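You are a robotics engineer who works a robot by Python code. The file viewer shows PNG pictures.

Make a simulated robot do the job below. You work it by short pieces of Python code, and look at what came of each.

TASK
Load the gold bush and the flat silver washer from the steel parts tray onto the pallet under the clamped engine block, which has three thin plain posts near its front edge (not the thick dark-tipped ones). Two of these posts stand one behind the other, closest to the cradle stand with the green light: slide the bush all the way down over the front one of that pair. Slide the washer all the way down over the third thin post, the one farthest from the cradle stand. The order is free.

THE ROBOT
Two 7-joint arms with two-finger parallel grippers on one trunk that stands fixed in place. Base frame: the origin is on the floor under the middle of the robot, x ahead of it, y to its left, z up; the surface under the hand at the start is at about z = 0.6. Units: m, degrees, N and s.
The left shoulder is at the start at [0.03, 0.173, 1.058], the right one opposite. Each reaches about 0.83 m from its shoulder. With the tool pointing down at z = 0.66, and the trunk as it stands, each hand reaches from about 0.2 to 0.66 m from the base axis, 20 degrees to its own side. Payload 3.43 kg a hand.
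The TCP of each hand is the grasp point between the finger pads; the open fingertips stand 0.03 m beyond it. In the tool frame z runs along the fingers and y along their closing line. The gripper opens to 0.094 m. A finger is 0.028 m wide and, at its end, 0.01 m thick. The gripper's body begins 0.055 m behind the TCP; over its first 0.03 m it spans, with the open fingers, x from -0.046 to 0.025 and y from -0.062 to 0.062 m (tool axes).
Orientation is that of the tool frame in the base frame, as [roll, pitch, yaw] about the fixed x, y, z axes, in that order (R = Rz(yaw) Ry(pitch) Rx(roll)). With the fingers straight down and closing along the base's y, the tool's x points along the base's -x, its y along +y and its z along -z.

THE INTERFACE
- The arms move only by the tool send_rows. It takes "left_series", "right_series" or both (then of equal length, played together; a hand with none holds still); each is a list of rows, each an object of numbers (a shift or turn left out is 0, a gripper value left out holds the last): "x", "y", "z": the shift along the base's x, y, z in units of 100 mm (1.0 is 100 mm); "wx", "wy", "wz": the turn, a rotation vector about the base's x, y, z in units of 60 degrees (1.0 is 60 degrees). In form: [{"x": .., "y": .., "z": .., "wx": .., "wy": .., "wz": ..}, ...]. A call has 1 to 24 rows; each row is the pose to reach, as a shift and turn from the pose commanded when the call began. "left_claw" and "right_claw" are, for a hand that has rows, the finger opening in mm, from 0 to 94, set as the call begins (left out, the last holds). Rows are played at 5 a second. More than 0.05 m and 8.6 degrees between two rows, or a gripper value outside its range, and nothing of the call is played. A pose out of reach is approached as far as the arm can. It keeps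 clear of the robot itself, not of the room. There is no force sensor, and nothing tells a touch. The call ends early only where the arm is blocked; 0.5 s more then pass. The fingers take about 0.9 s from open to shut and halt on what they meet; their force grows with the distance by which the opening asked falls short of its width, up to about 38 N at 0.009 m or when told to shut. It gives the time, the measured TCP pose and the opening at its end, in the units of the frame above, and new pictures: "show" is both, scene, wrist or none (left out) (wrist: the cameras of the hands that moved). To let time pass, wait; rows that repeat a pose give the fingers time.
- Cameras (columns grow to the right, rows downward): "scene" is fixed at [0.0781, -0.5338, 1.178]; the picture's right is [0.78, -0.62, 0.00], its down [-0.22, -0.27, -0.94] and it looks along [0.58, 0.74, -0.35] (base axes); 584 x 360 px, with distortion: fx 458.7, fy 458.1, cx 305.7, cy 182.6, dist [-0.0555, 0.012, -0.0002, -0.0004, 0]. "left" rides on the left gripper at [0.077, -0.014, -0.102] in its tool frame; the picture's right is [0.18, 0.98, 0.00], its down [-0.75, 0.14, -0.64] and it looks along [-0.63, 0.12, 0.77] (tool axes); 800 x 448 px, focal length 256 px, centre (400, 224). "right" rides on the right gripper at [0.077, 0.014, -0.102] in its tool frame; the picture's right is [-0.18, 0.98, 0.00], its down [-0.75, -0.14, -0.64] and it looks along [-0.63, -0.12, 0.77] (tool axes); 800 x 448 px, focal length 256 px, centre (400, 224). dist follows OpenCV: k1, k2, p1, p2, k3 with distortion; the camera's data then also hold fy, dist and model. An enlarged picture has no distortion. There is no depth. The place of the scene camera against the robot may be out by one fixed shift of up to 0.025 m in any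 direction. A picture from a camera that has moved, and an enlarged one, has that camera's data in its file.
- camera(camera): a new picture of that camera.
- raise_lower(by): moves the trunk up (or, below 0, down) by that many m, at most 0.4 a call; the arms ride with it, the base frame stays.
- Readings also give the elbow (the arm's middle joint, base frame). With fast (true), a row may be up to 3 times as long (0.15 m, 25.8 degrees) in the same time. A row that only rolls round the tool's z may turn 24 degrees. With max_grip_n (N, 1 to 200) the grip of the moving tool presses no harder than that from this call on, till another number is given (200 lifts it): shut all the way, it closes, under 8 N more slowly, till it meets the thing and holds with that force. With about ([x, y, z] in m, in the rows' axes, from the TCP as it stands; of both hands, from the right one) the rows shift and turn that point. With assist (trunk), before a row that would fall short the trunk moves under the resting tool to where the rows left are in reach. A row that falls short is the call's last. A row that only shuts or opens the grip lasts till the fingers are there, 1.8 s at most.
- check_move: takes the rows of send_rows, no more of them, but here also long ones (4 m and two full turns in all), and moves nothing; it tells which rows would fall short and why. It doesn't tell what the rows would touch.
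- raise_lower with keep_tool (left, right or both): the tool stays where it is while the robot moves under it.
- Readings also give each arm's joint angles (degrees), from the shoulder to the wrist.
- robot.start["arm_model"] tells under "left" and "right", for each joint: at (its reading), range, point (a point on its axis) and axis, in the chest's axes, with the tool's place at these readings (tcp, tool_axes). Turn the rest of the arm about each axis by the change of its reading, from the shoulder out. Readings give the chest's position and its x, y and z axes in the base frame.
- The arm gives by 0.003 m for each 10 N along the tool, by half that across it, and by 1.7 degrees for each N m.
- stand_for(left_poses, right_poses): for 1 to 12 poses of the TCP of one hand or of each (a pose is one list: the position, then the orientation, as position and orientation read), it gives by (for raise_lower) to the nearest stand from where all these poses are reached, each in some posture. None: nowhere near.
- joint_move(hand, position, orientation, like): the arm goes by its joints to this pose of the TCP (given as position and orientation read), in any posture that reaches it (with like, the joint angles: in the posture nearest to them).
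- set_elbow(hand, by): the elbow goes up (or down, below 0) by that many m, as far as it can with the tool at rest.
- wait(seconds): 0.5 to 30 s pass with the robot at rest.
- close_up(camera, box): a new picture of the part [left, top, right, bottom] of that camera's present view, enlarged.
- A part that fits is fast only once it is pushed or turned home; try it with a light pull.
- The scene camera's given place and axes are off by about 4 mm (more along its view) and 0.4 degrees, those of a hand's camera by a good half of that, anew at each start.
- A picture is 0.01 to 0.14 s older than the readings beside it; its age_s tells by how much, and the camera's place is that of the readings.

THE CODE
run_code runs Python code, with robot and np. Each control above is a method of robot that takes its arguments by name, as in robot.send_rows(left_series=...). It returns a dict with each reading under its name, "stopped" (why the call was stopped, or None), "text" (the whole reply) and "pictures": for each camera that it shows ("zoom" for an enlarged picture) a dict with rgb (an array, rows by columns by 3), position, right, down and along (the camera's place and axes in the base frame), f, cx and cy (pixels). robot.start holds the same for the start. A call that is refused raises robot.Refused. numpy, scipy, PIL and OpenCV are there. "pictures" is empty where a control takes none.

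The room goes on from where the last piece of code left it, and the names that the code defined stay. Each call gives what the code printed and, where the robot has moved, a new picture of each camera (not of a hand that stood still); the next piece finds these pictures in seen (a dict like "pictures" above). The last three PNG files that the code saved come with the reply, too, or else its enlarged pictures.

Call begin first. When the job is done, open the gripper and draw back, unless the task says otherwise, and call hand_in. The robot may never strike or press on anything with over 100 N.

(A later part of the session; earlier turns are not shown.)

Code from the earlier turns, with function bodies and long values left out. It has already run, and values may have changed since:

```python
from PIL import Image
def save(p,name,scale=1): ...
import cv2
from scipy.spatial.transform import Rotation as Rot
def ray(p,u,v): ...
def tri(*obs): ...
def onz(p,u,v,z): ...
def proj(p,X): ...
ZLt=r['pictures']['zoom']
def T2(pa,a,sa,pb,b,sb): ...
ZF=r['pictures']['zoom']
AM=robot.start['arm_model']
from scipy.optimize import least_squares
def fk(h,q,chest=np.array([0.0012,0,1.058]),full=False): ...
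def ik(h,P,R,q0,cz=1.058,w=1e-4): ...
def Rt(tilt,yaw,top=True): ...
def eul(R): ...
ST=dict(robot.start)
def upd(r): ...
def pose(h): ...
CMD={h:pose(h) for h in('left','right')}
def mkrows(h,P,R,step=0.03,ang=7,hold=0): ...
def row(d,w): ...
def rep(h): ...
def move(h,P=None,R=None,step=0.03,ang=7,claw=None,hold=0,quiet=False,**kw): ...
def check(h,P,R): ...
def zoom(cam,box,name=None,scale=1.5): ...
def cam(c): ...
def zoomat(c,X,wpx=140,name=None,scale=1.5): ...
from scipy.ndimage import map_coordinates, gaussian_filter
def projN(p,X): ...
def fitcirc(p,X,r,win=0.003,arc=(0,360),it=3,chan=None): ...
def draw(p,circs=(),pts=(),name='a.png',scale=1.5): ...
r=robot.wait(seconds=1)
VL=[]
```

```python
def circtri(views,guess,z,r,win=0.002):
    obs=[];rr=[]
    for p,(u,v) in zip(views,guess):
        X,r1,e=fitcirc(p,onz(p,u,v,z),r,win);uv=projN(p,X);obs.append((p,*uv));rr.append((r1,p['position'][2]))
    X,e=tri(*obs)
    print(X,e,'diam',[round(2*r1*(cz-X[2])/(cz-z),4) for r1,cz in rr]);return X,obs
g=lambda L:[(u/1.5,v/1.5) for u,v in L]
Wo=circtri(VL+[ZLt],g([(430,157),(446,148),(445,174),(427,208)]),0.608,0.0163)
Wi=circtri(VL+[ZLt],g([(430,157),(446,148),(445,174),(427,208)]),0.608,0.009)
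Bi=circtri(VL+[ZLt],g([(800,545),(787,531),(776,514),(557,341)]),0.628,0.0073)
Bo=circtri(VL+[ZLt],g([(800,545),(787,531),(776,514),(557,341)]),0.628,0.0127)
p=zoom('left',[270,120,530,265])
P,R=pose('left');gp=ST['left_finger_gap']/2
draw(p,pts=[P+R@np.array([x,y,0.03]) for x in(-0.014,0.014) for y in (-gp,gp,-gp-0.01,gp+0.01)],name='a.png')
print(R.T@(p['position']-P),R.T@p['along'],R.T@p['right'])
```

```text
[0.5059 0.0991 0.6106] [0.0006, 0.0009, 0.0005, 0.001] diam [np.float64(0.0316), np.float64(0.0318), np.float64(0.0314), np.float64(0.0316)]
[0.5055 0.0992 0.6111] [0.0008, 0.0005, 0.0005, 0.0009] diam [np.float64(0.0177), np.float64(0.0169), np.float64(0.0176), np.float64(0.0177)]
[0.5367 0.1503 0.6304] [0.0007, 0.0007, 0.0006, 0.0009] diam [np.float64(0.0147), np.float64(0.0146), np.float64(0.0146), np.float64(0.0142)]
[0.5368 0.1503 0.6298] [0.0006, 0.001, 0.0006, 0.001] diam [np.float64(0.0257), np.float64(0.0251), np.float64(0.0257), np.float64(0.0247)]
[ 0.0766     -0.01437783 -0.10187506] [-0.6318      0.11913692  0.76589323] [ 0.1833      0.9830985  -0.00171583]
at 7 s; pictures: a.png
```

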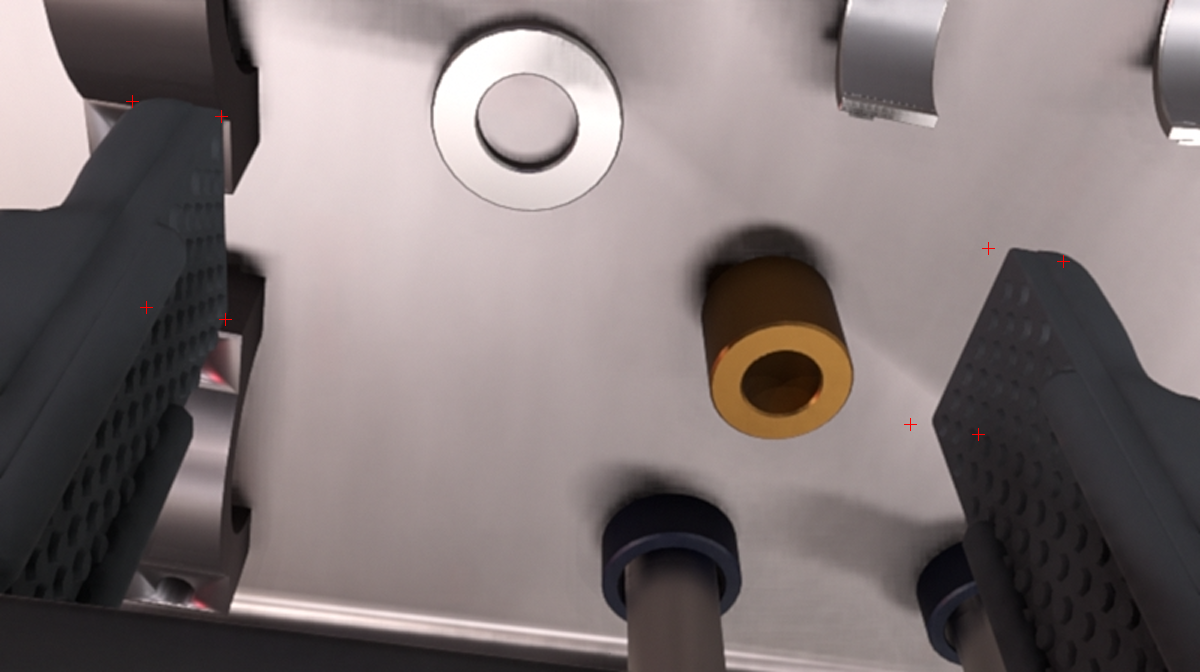

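```python
def settle(h,P,tol=0.0004,n=3,**kw):
    # correct the commanded pose until the measured one is at P
    P=np.array(P,float)
    for i in range(n):
        e=P-pose(h)[0]
        if np.abs(e).max()<tol:break
        move(h,CMD[h][0]+e,hold=1,quiet=True,**kw)
    print(h,'at',pose(h)[0],'miss mm',((pose(h)[0]-P)*1000).round(1),'cmd',CMD[h][0].round(4),'rot err',np.degrees(Rot.from_matrix(pose(h)[1]@CMD[h][1].T).as_rotvec()).round(1))
move('left',[0.5059,0.0974,0.70],claw=44,hold=4)
move('left',[0.5059,0.0974,0.648],step=0.015,hold=1)
settle('left',[0.5059,0.0974,0.648])
p=zoom('left',[300,120,500,232],'a.png')
s=zoom('scene',[240,272,338,332],'b.png',2)
```

```text
left t 7.9 pos [0.505  0.0975 0.6996] err mm [-0.9  0.1 -0.4] rot err [-0.1 -0.   0. ] gap 0.044 q [-9.2, 69.7, -9.9, 84.9, -22.1, 29.4, 25.3] elb [0.3416, 0.1599, 1.145] chest 1.058 stop None
left t 9.3 pos [0.5053 0.0976 0.6464] err mm [-0.6  0.2 -1.6] rot err [-0.1 -0.   0. ] gap 0.044 q [-7.1, 77.7, -10.4, 79.0, -22.2, 26.9, 24.9] elb [0.3499, 0.1525, 1.1008] chest 1.058 stop None
left at [0.5055 0.0964 0.6481] miss mm [-0.4 -1.   0.1] cmd [0.506  0.0967 0.6489] rot err [-0.1 -0.   0. ]
at 11 s; pictures: scene, left, a.png, b.png
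```

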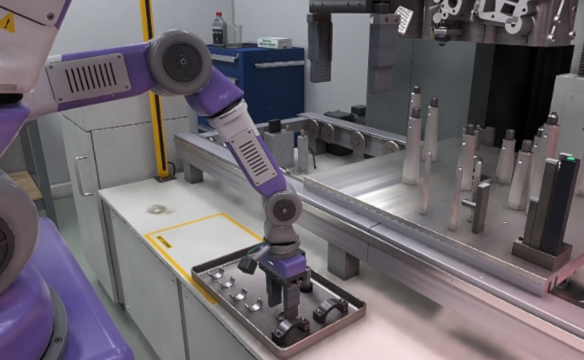

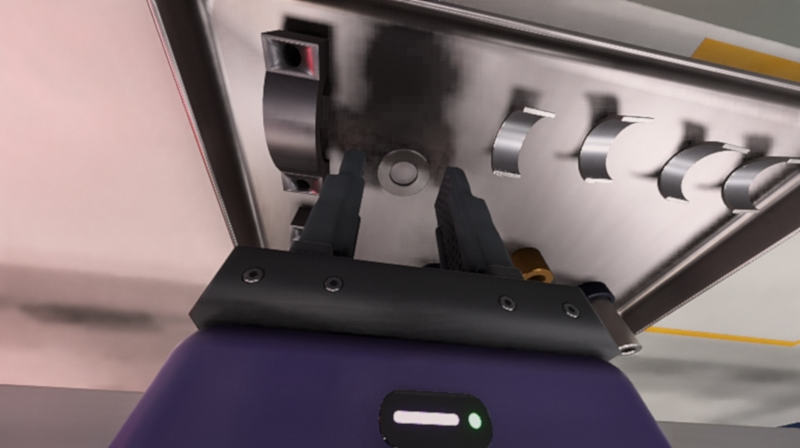

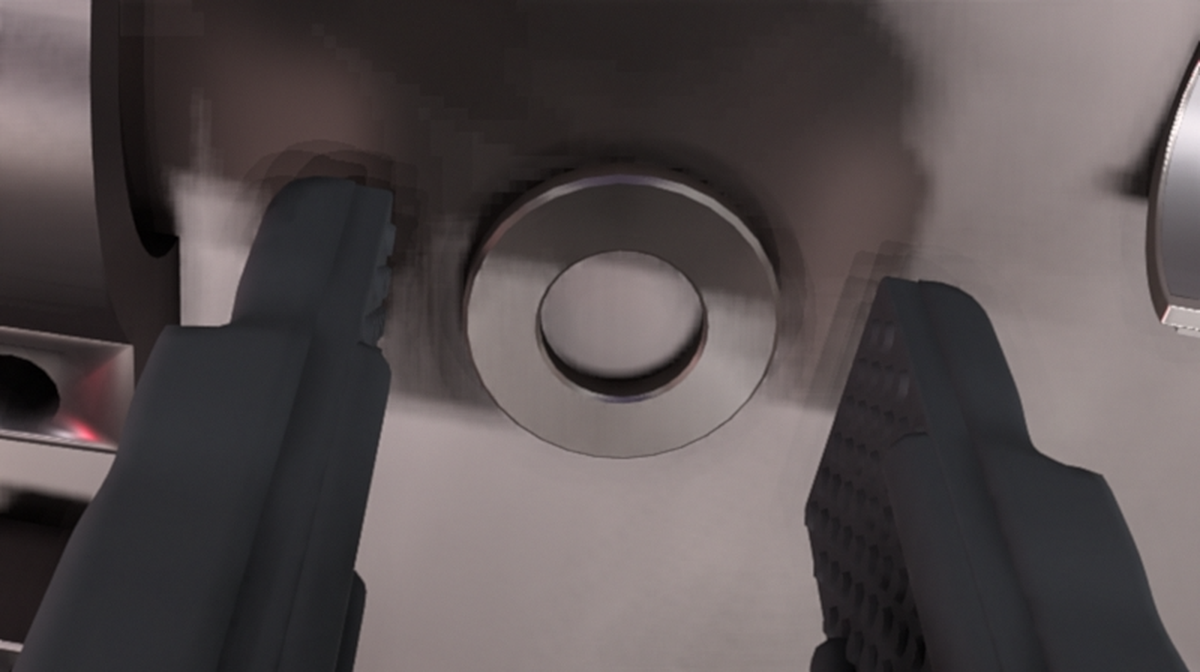

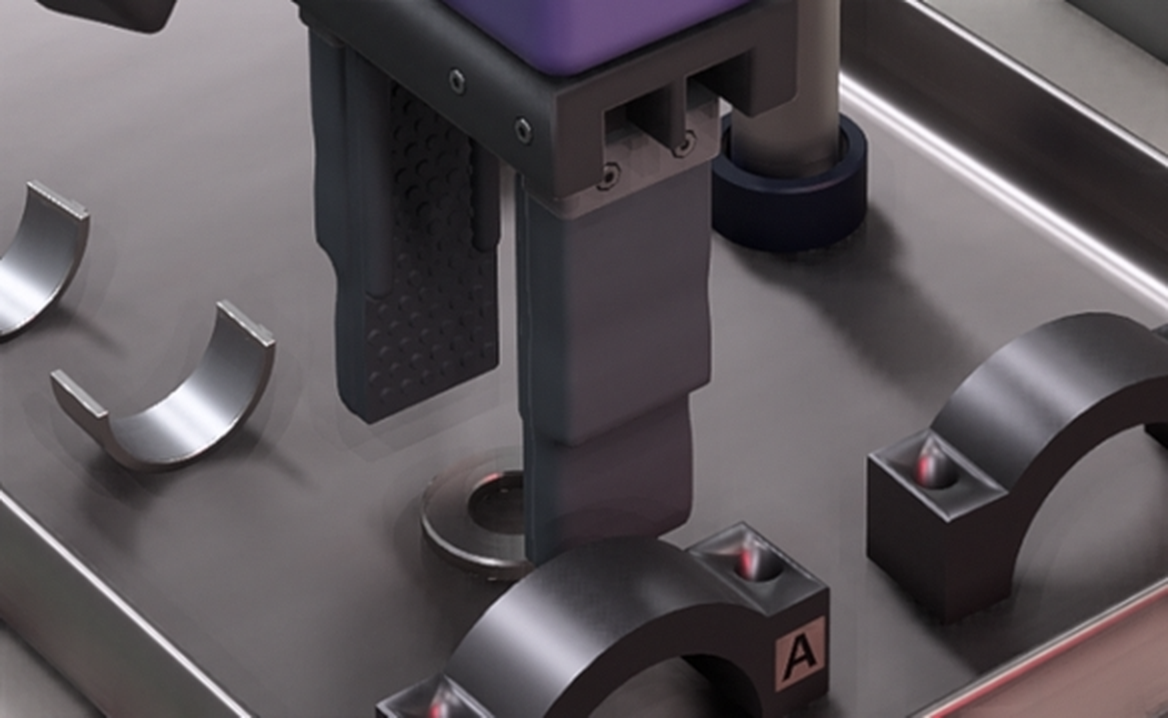

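```python
def washer_rel(h,box,guess,r=0.016):
    p=zoom(h,box);X,r1,e=fitcirc(p,guess,r,0.0015);return p,X,r1,e
p0=p
X=onz(p,622/1.5,320/1.5,0.6106)
print(fitcirc(p,X,0.016,0.0015))
for z in [0.643,0.640,0.6385,0.637,0.6355]:
    move('left',[0.5061,0.0974,z],hold=2,quiet=True)
    p,X1,r1,e=washer_rel('left',[300,120,500,232],X)
    print(z,pose('left')[0],ST['left_orientation'],X1.round(4),round(r1,5),projN(p,X1).round(1))
save(p,'a.png',1.5)
s=zoom('scene',[240,272,338,332],'b.png',2)
```

```text
(array([0.50546068, 0.09877675, 0.6106    ]), np.float64(0.015934550710134922), 0.00017319033194633862)
0.643 [0.5059 0.0975 0.6423] [-179.9, 0.1, -179.9] [0.5042 0.0989 0.6106] 0.0161 [415.2 233.1]
0.64 [0.507  0.0971 0.6393] [-179.9, 0.0, -180.0] [0.5049 0.0988 0.6106] 0.01616 [415.3 246. ]
0.6385 [0.5057 0.0965 0.6375] [-179.9, 0.0, -180.0] [0.5059 0.099  0.6106] 0.01618 [415.2 249.3]
0.637 [0.5075 0.0968 0.6364] [-179.9, 0.0, -180.0] [0.506  0.099  0.6106] 0.01631 [415.5 254.9]
0.6355 [0.5084 0.0972 0.6343] [-179.9, 0.0, -180.0] [0.5047 0.0977 0.6106] 0.01604 [411.3 257.5]
at 14 s; pictures: scene, left, a.png, b.png
```

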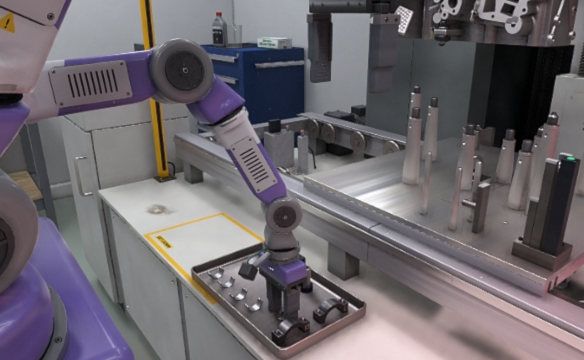

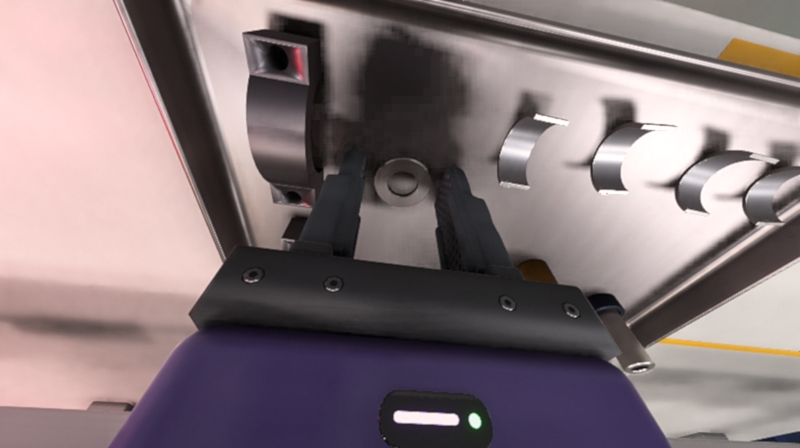

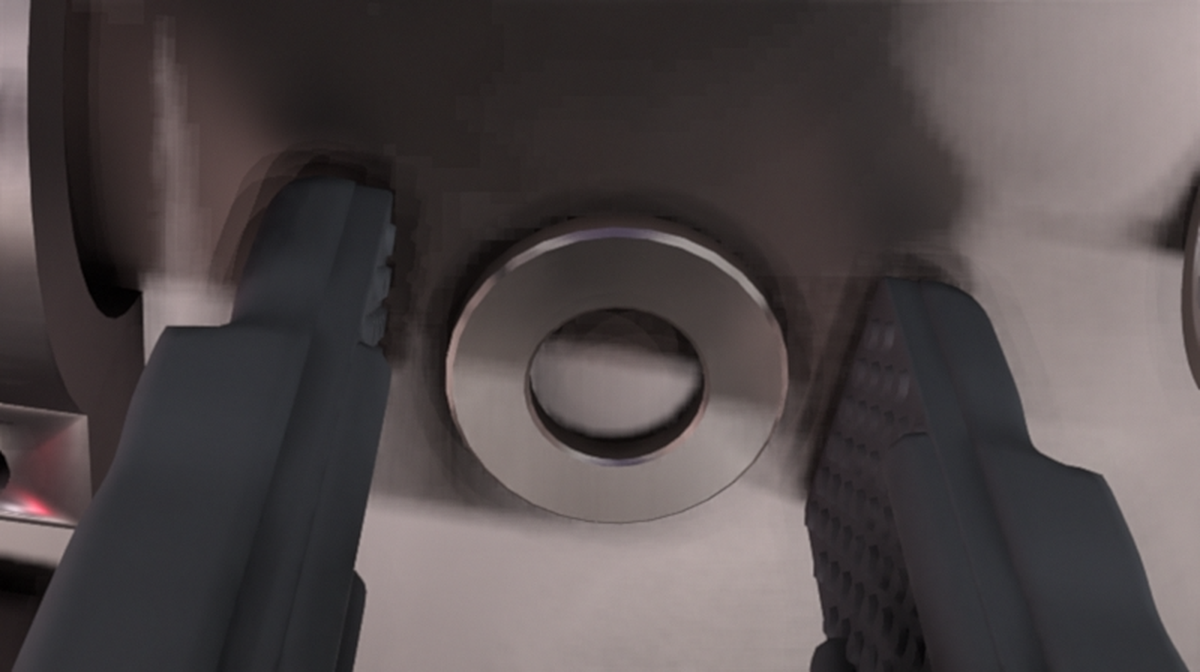

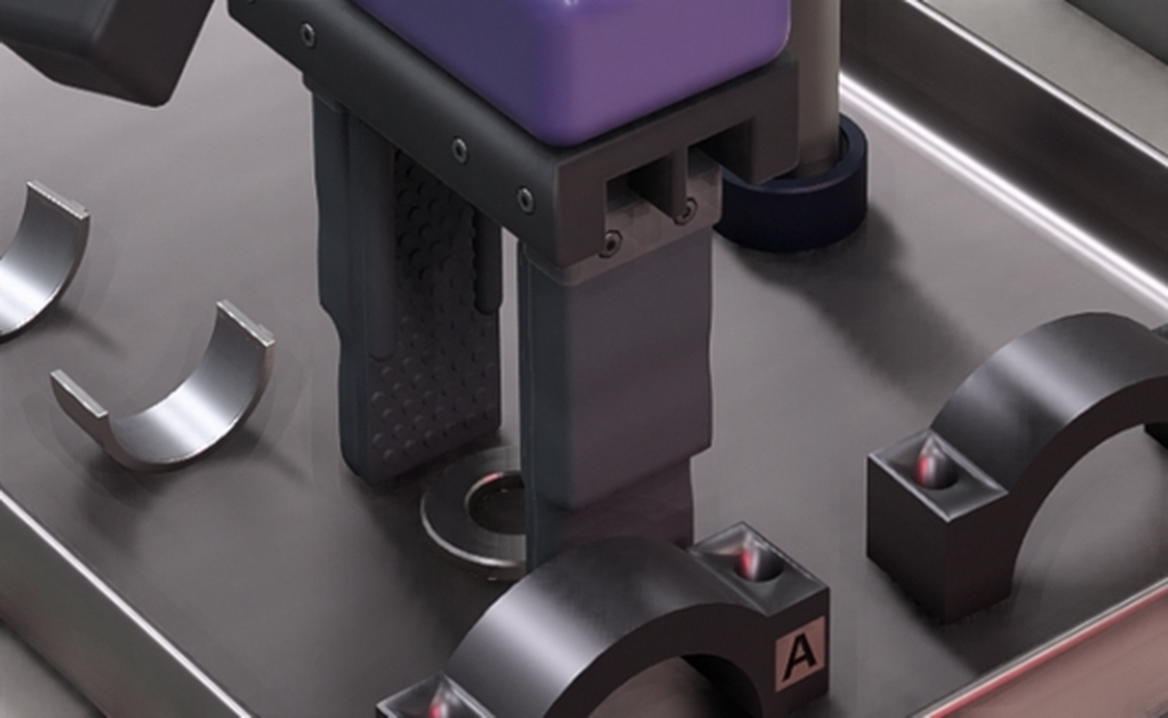

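```python
def track(pa,pb,box):
    a=cv2.cvtColor(pa['rgb'],cv2.COLOR_RGB2GRAY).astype(np.float32);b=cv2.cvtColor(pb['rgb'],cv2.COLOR_RGB2GRAY).astype(np.float32)
    l,t,r_,bt=[int(x) for x in box];m=cv2.matchTemplate(b,a[t:bt,l:r_],cv2.TM_CCOEFF_NORMED);_,mx,_,(x,y)=cv2.minMaxLoc(m)
    sx=(m[y,x-1]-m[y,x+1])/(2*(m[y,x-1]-2*m[y,x]+m[y,x+1])) if 0<x<m.shape[1]-1 else 0
    sy=(m[y-1,x]-m[y+1,x])/(2*(m[y-1,x]-2*m[y,x]+m[y+1,x])) if 0<y<m.shape[0]-1 else 0
    return np.array([x+sx-l,y+sy-t,mx]).round(2)
W0=onz(s,518/2,506/2,0.61)
for dz in(0,-0.002,-0.004): print(dz,[projN(s,W0+np.array([0.001+dx,0.0237,dz]))*2 for dx in(-0.014,0.014)])
print('px/mm z',projN(s,W0)-projN(s,W0+[0,0,0.001]))
s0=s
for z in [0.6345,0.6335,0.6325]:
    move('left',[0.5061,0.0974,z],hold=2,quiet=True)
    s=zoom('scene',[240,272,338,332])
    print(z,pose('left')[0],track(s0,s,[215,60,360,135]))
save(s,'b.png',2)
```

```text
0 [array([375.90455433, 468.02416149]), array([508.78214214, 407.14614622])]
-0.002 [array([376.2093107 , 477.80235742]), array([508.98374925, 416.80075966])]
-0.004 [array([376.51361046, 487.56590331]), array([509.1850595 , 426.44115719])]
px/mm z [0.05011651 2.46646537]
0.6345 [0.5057 0.0981 0.6336] [-3.53  3.74  0.96]
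0.6335 [0.5062 0.0976 0.6336] [-1.75  3.96  0.97]
0.6325 [0.5062 0.0976 0.6336] [-1.56  3.87  0.97]
at 16 s; pictures: scene, b.png
```

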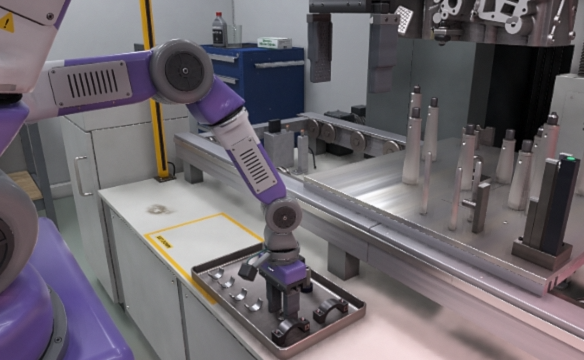

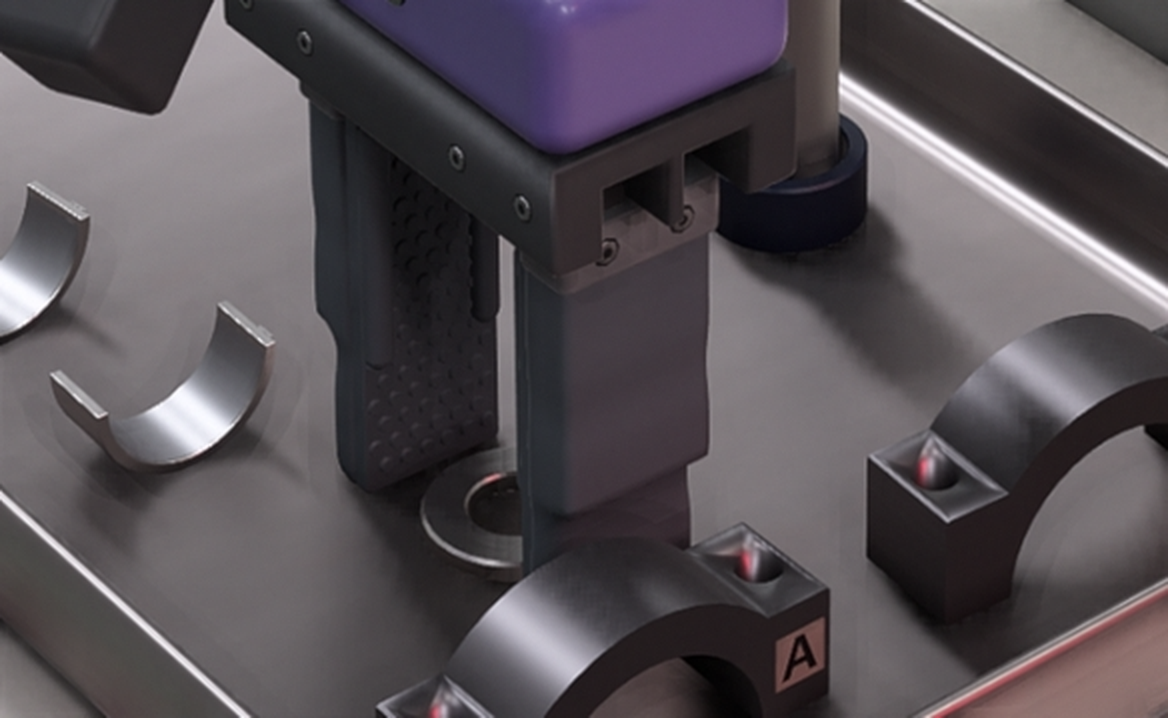

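```python
move('left',[0.5061,0.0974,0.6346],hold=1)
move('left',claw=0,hold=7,max_grip_n=15)
p=zoom('left',[300,120,500,232],'a.png')
move('left',[0.5061,0.0974,0.675],step=0.008,hold=2)
pW=zoom('left',[300,120,500,232],'b.png')
s=zoom('scene',[240,262,338,322],'c.png',2)
```

```text
left t 17.0 pos [0.5061 0.0976 0.6336] err mm [ 0.   0.2 -1. ] rot err [-0.1 -0.   0. ] gap 0.044 q [-6.5, 79.8, -10.4, 77.0, -22.2, 26.7, 24.7] elb [0.3534, 0.1514, 1.0921] chest 1.058 stop None
left t 19.8 pos [0.5068 0.0978 0.6343] err mm [ 0.7  0.4 -0.3] rot err [-0.1 -0.   0. ] gap 0.032 q [-6.4, 79.8, -10.3, 76.8, -22.2, 26.8, 24.5] elb [0.3534, 0.1514, 1.0921] chest 1.058 stop None
left t 21.5 pos [0.5071 0.0963 0.6732] err mm [ 1.  -1.1 -1.8] rot err [-0.1 -0.   0. ] gap 0.032 q [-8.2, 73.6, -10.3, 81.9, -21.8, 28.3, 24.7] elb [0.3451, 0.1562, 1.1234] chest 1.058 stop None
at 22 s; pictures: scene, left, a.png, b.png, c.png
```

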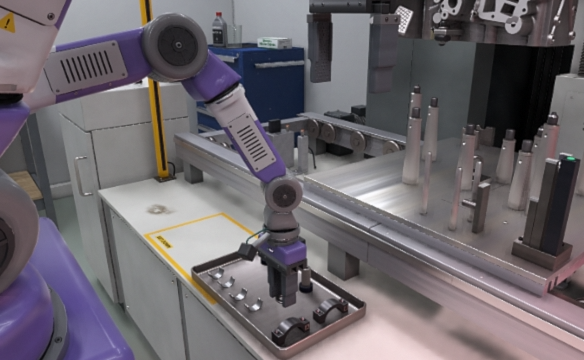

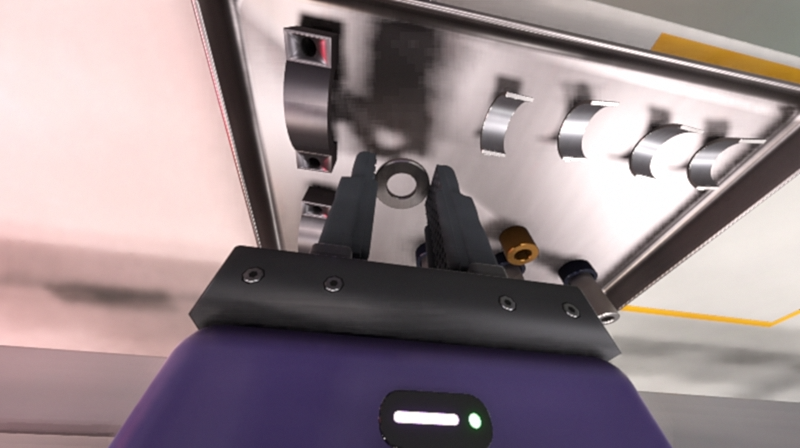

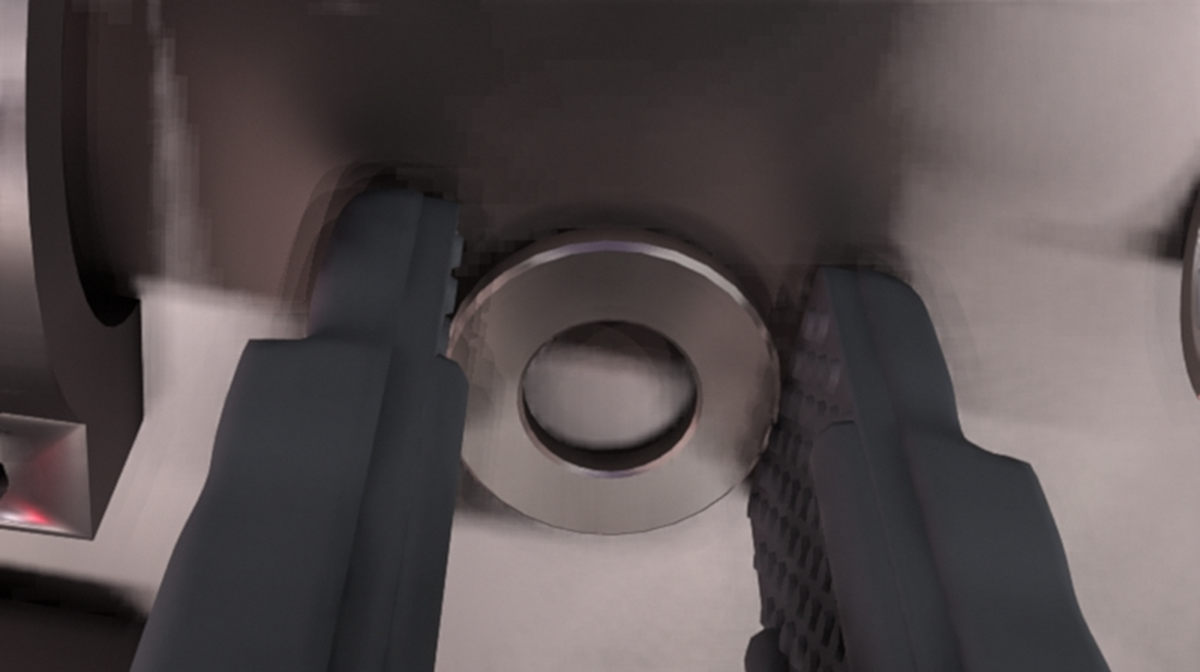

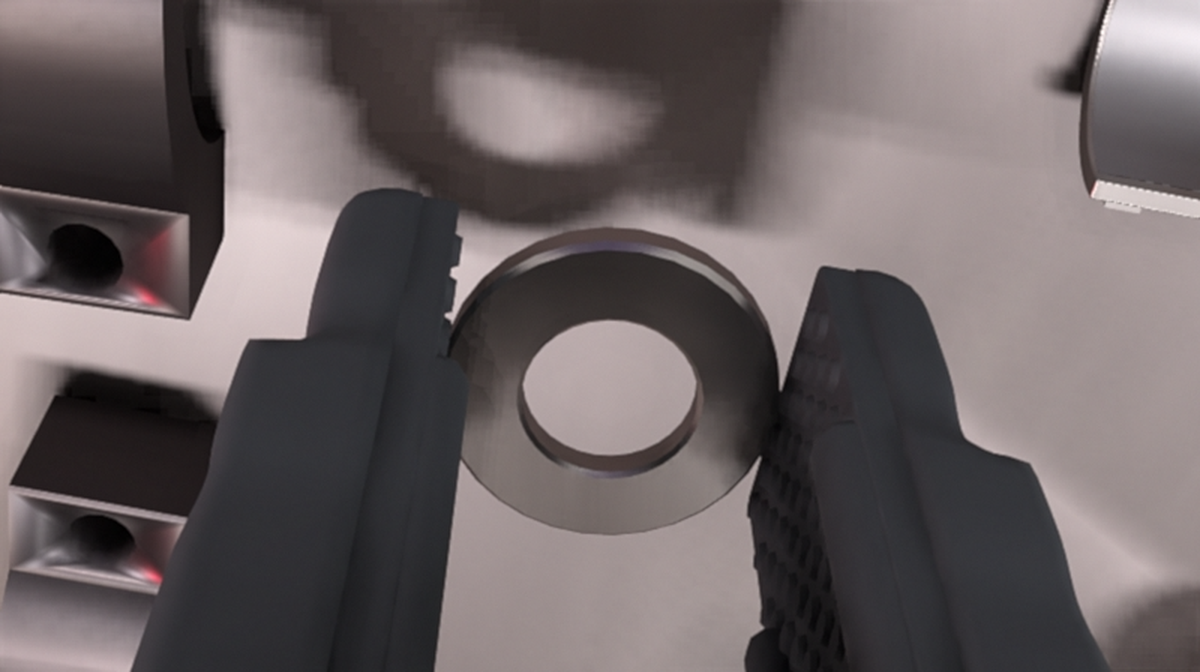

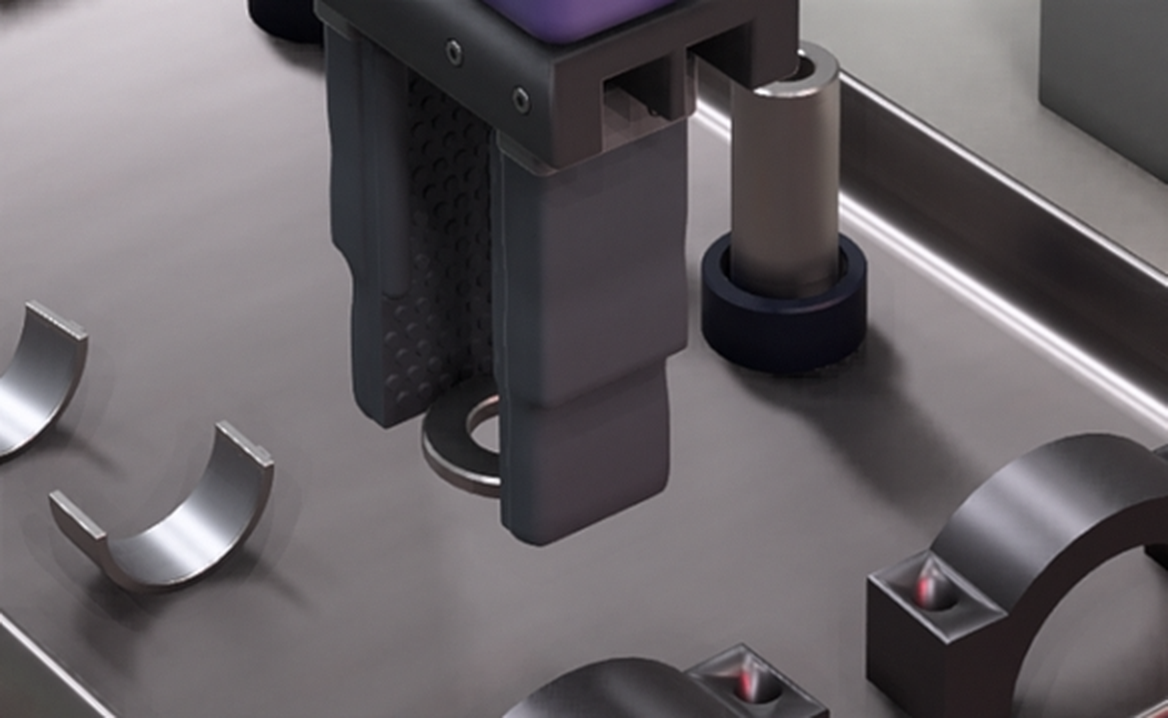

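```python
move('left',[0.5372,0.1490,0.675],step=0.015,hold=1)
move('left',[0.5372,0.1490,0.664],step=0.005,hold=2)
p=zoom('left',[300,120,500,232],'b.png')
s=zoom('scene',[240,262,338,322],'c.png',2)
```

```text
left t 22.9 pos [0.5384 0.1494 0.6738] err mm [ 1.2  0.4 -1.2] rot err [-0.2 -0.   0. ] gap 0.032 q [-0.6, 74.2, -8.2, 73.6, -22.0, 33.8, 17.0] elb [0.3515, 0.1944, 1.1075] chest 1.058 stop None
left t 23.9 pos [0.5373 0.1487 0.6647] err mm [ 0.1 -0.3  0.7] rot err [-0.1 -0.   0. ] gap 0.032 q [-0.3, 75.7, -8.4, 72.4, -22.1, 33.4, 16.9] elb [0.3487, 0.1935, 1.097] chest 1.058 stop None
at 24 s; pictures: scene, left, b.png, c.png
```

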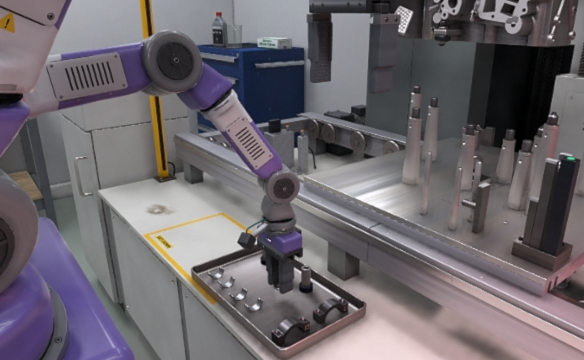

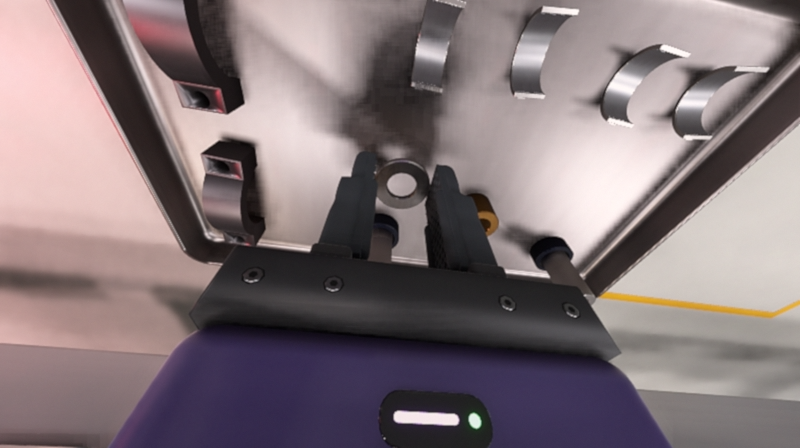

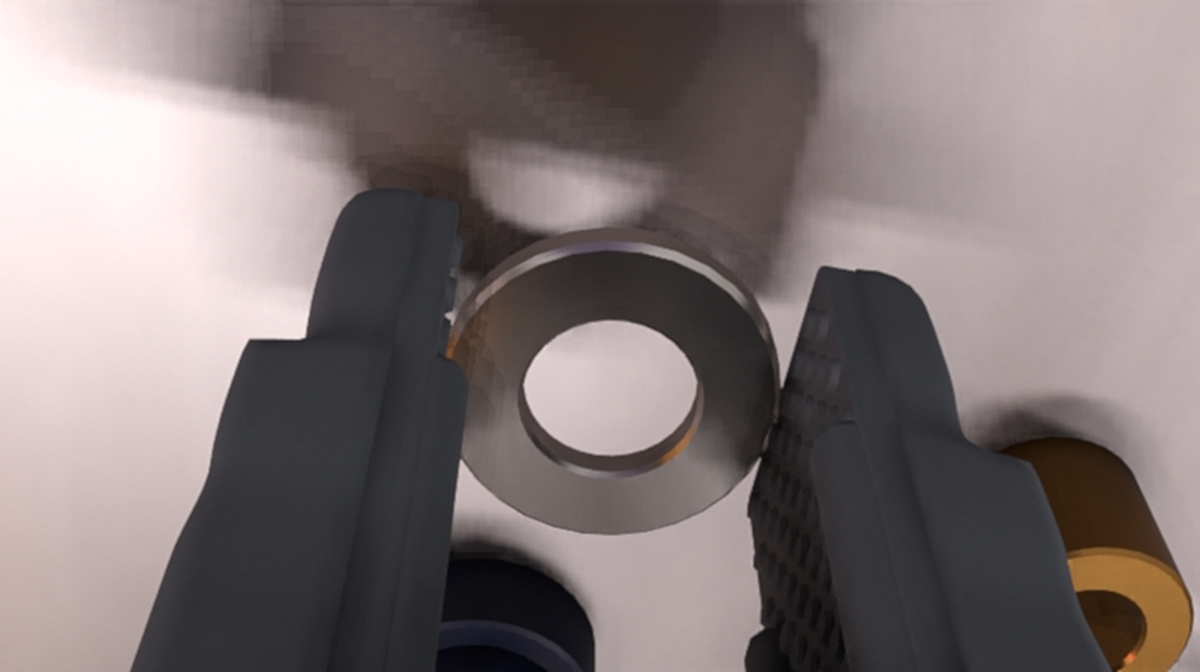

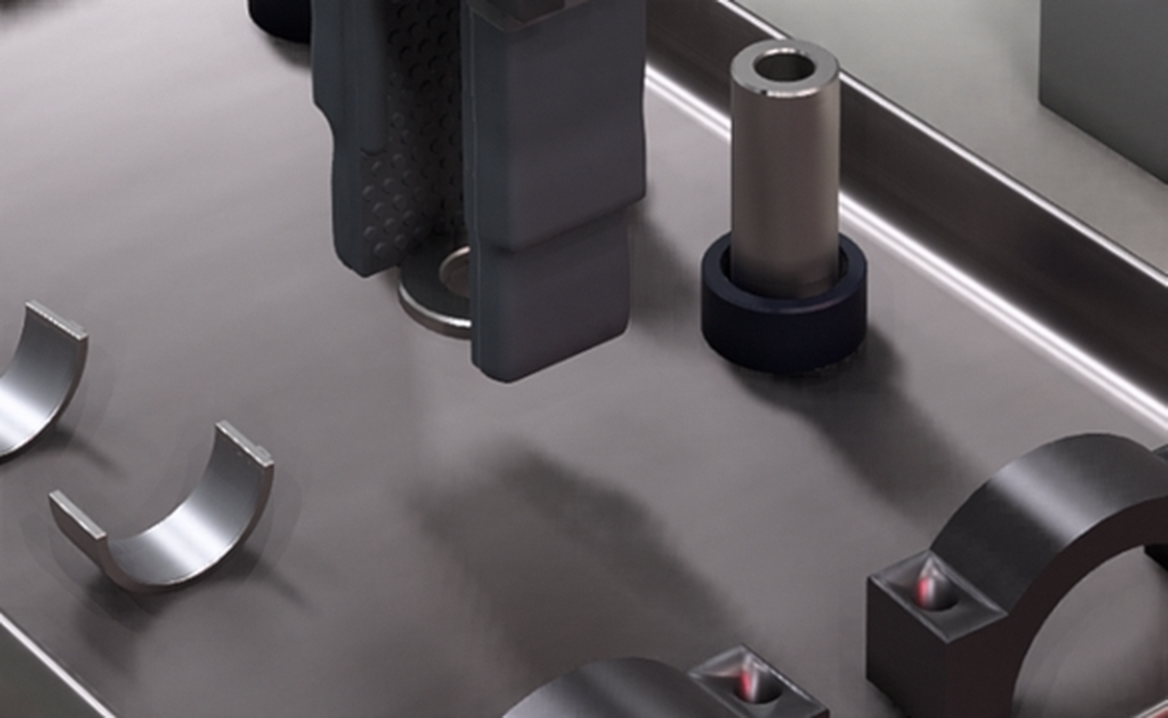

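```python
move('left',[0.5372,0.1490,0.72],step=0.015,hold=1)
pa=zoomat('left',[0.555,0.19,0.62],200,'a.png')
s=zoom('scene',[185,235,375,360],'c.png',2)
print(onz(p0,0,0,0.63))
```

```text
left t 25.2 pos [0.5381 0.1499 0.7202] err mm [0.9 0.9 0.2] rot err [-0.1 -0.   0. ] gap 0.032 q [-1.6, 67.7, -6.9, 78.1, -23.5, 36.3, 18.3] elb [0.3417, 0.1994, 1.1475] chest 1.0595 stop None
[0.4767 0.0449 0.63  ]
at 25 s; pictures: scene, left, a.png, c.png
```

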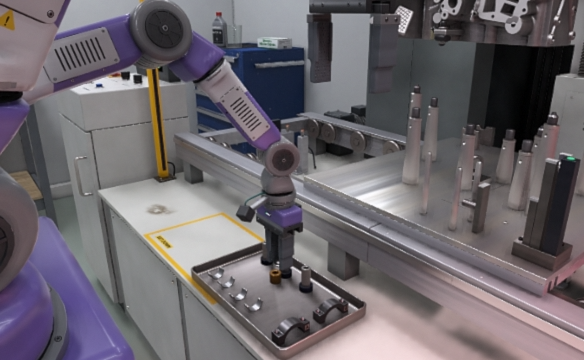

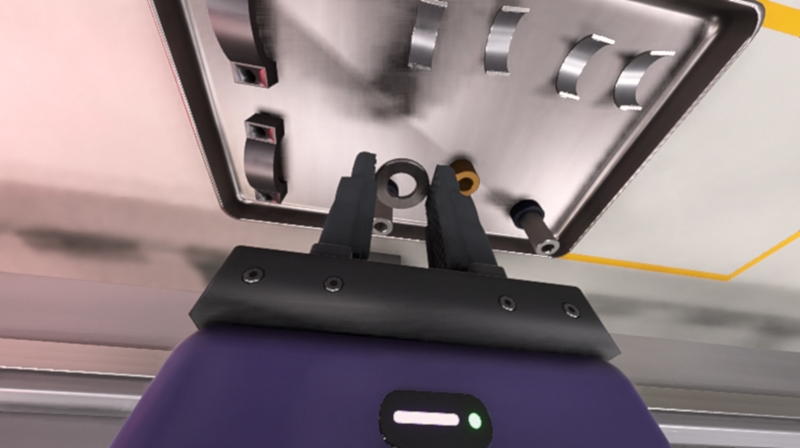

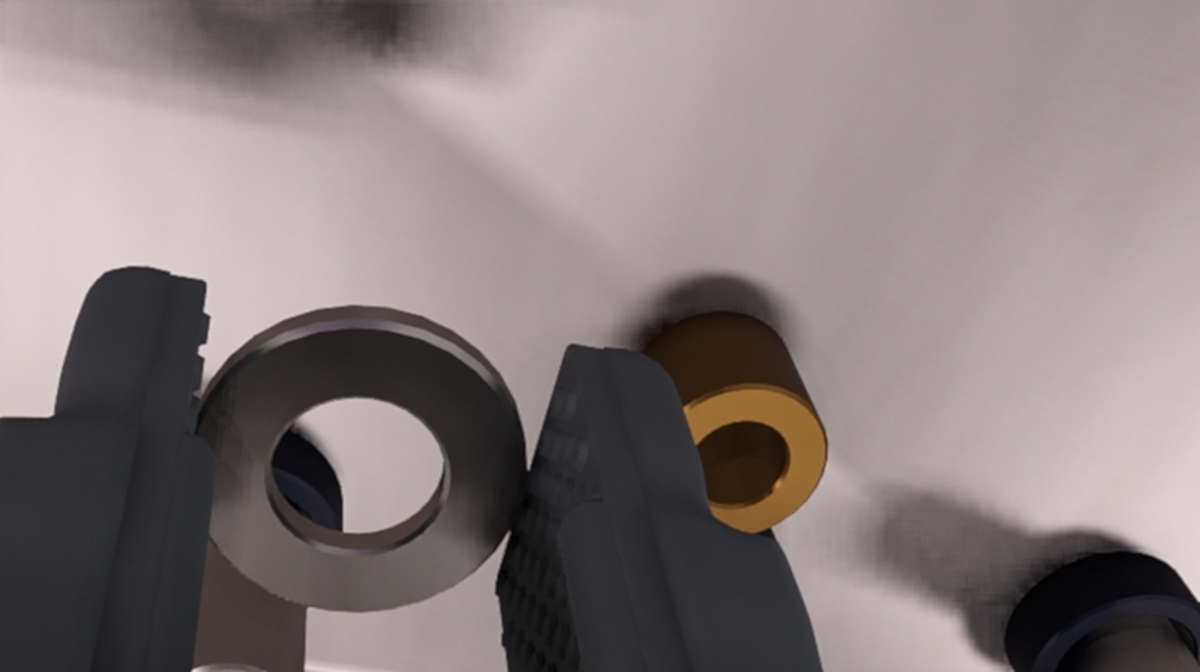

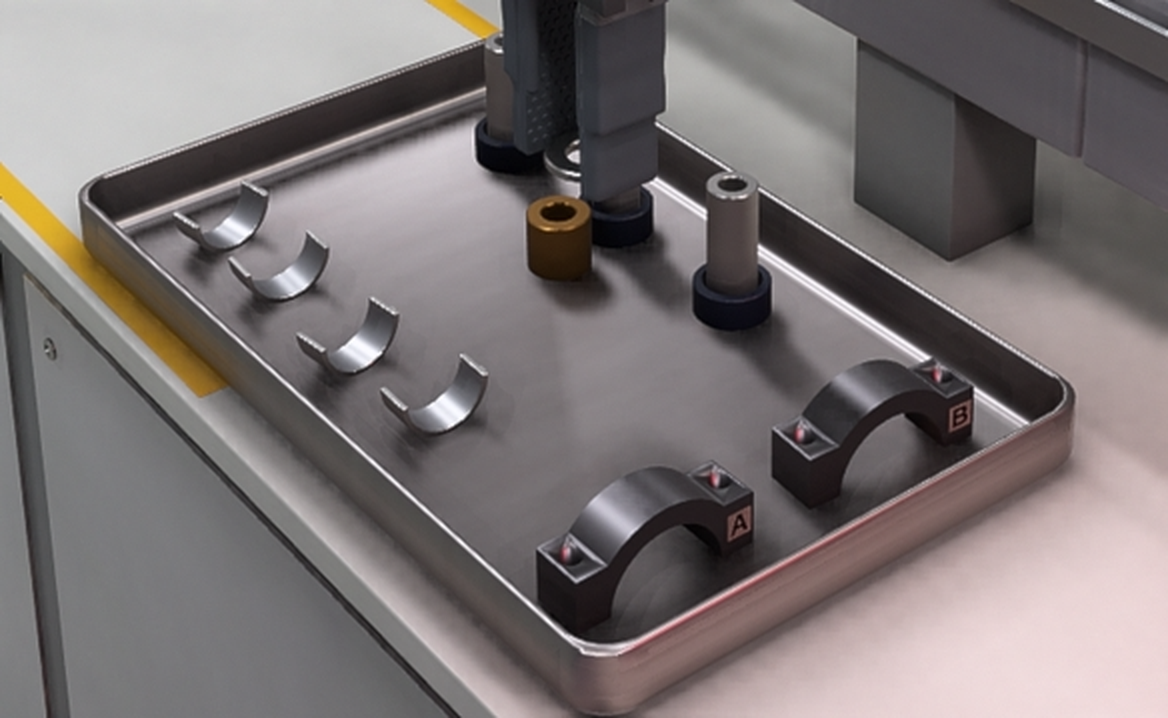

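```python
print(onz(pa,742/1.5,462/1.5,0.6301))
move('left',[0.57,0.20,0.725],step=0.02,hold=2)
pb=zoomat('left',[0.575,0.205,0.62],200,'a.png')
Xb,rb,e=fitcirc(pb,onz(pa,742/1.5,462/1.5,0.6301),0.0127,0.002);print(Xb,rb,e)
Xi,ri,e=fitcirc(pb,Xb,0.0073,0.0015);print(Xi,ri,e)
draw(pb,[(Xb,rb),(Xi,ri)],name='a.png')
```

```text
[0.5654 0.2127 0.6301]
left t 26.5 pos [0.5705 0.2013 0.7245] err mm [ 0.5  1.3 -0.5] rot err [-0.1 -0.   0. ] gap 0.032 q [4.8, 69.8, -4.8, 66.8, -22.7, 43.5, 10.2] elb [0.3422, 0.229, 1.1216] chest 1.0595 stop None
[0.56449824 0.21323297 0.6301    ] 0.012375720812360599 0.00016589623587093087
[0.56451337 0.21300202 0.6301    ] 0.007274610920381179 8.296519415607224e-05
at 27 s; pictures: scene, left, a.png
```

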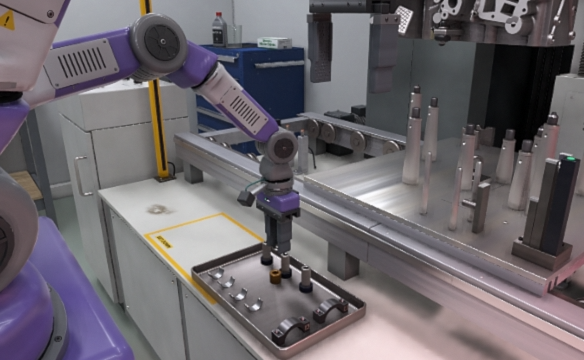

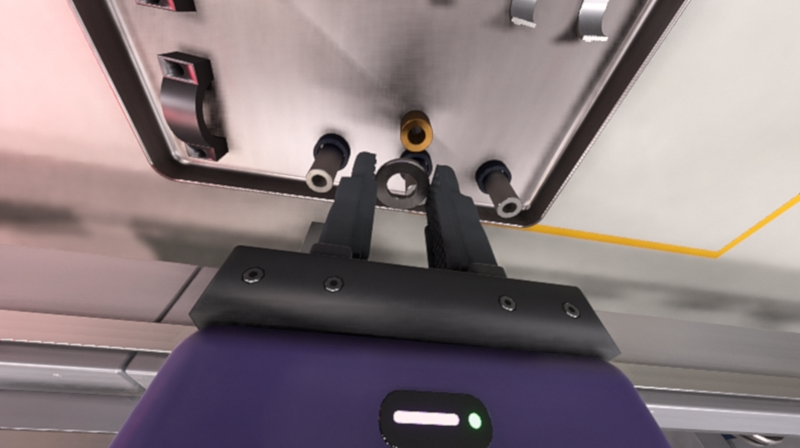

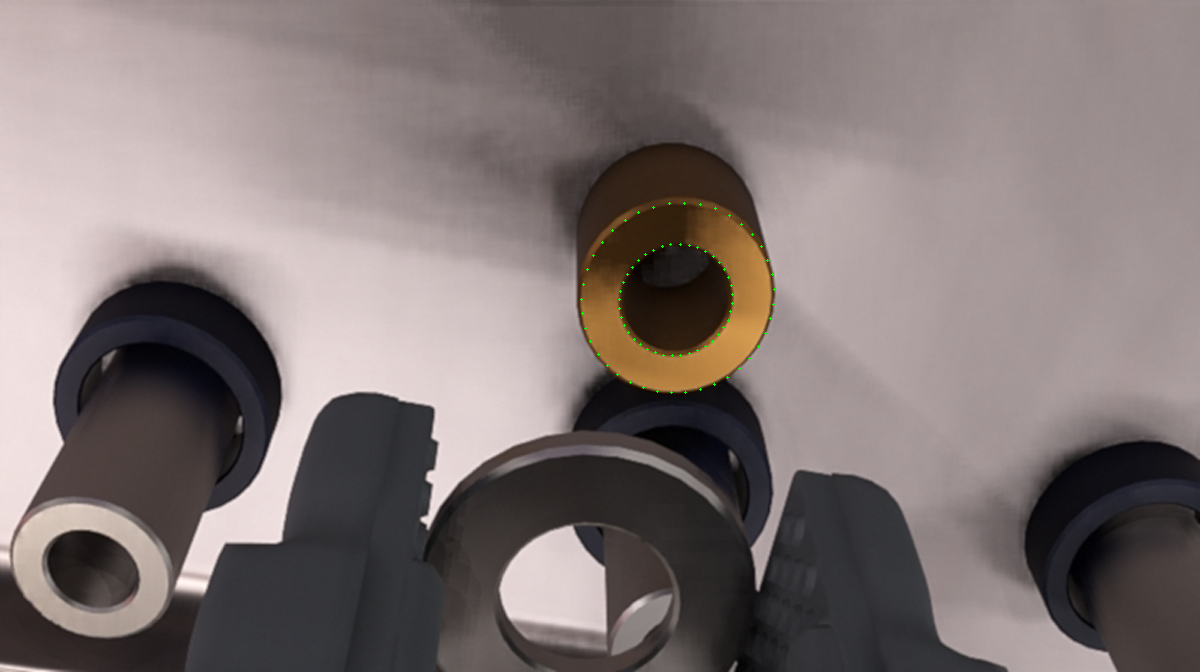

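```python
move('left',[0.5648,0.2115,0.70],step=0.015,hold=1)
move('left',[0.5648,0.2115,0.664],step=0.008,hold=2)
p=zoom('left',[300,120,500,232],'b.png')
s=zoom('scene',[230,242,328,302],'c.png',2)
```

```text
left t 27.5 pos [0.5647 0.2129 0.6995] err mm [-0.1  1.4 -0.5] rot err [-0.1 -0.   0. ] gap 0.032 q [6.7, 72.0, -5.2, 66.5, -23.1, 41.0, 9.3] elb [0.344, 0.2358, 1.1093] chest 1.0595 stop None
left t 29.2 pos [0.5638 0.2108 0.6637] err mm [-1.  -0.7 -0.3] rot err [-0.1 -0.   0. ] gap 0.032 q [7.9, 77.6, -5.3, 61.5, -23.1, 40.0, 8.7] elb [0.3486, 0.2269, 1.0743] chest 1.0595 stop None
at 29 s; pictures: scene, left, b.png, c.png
```

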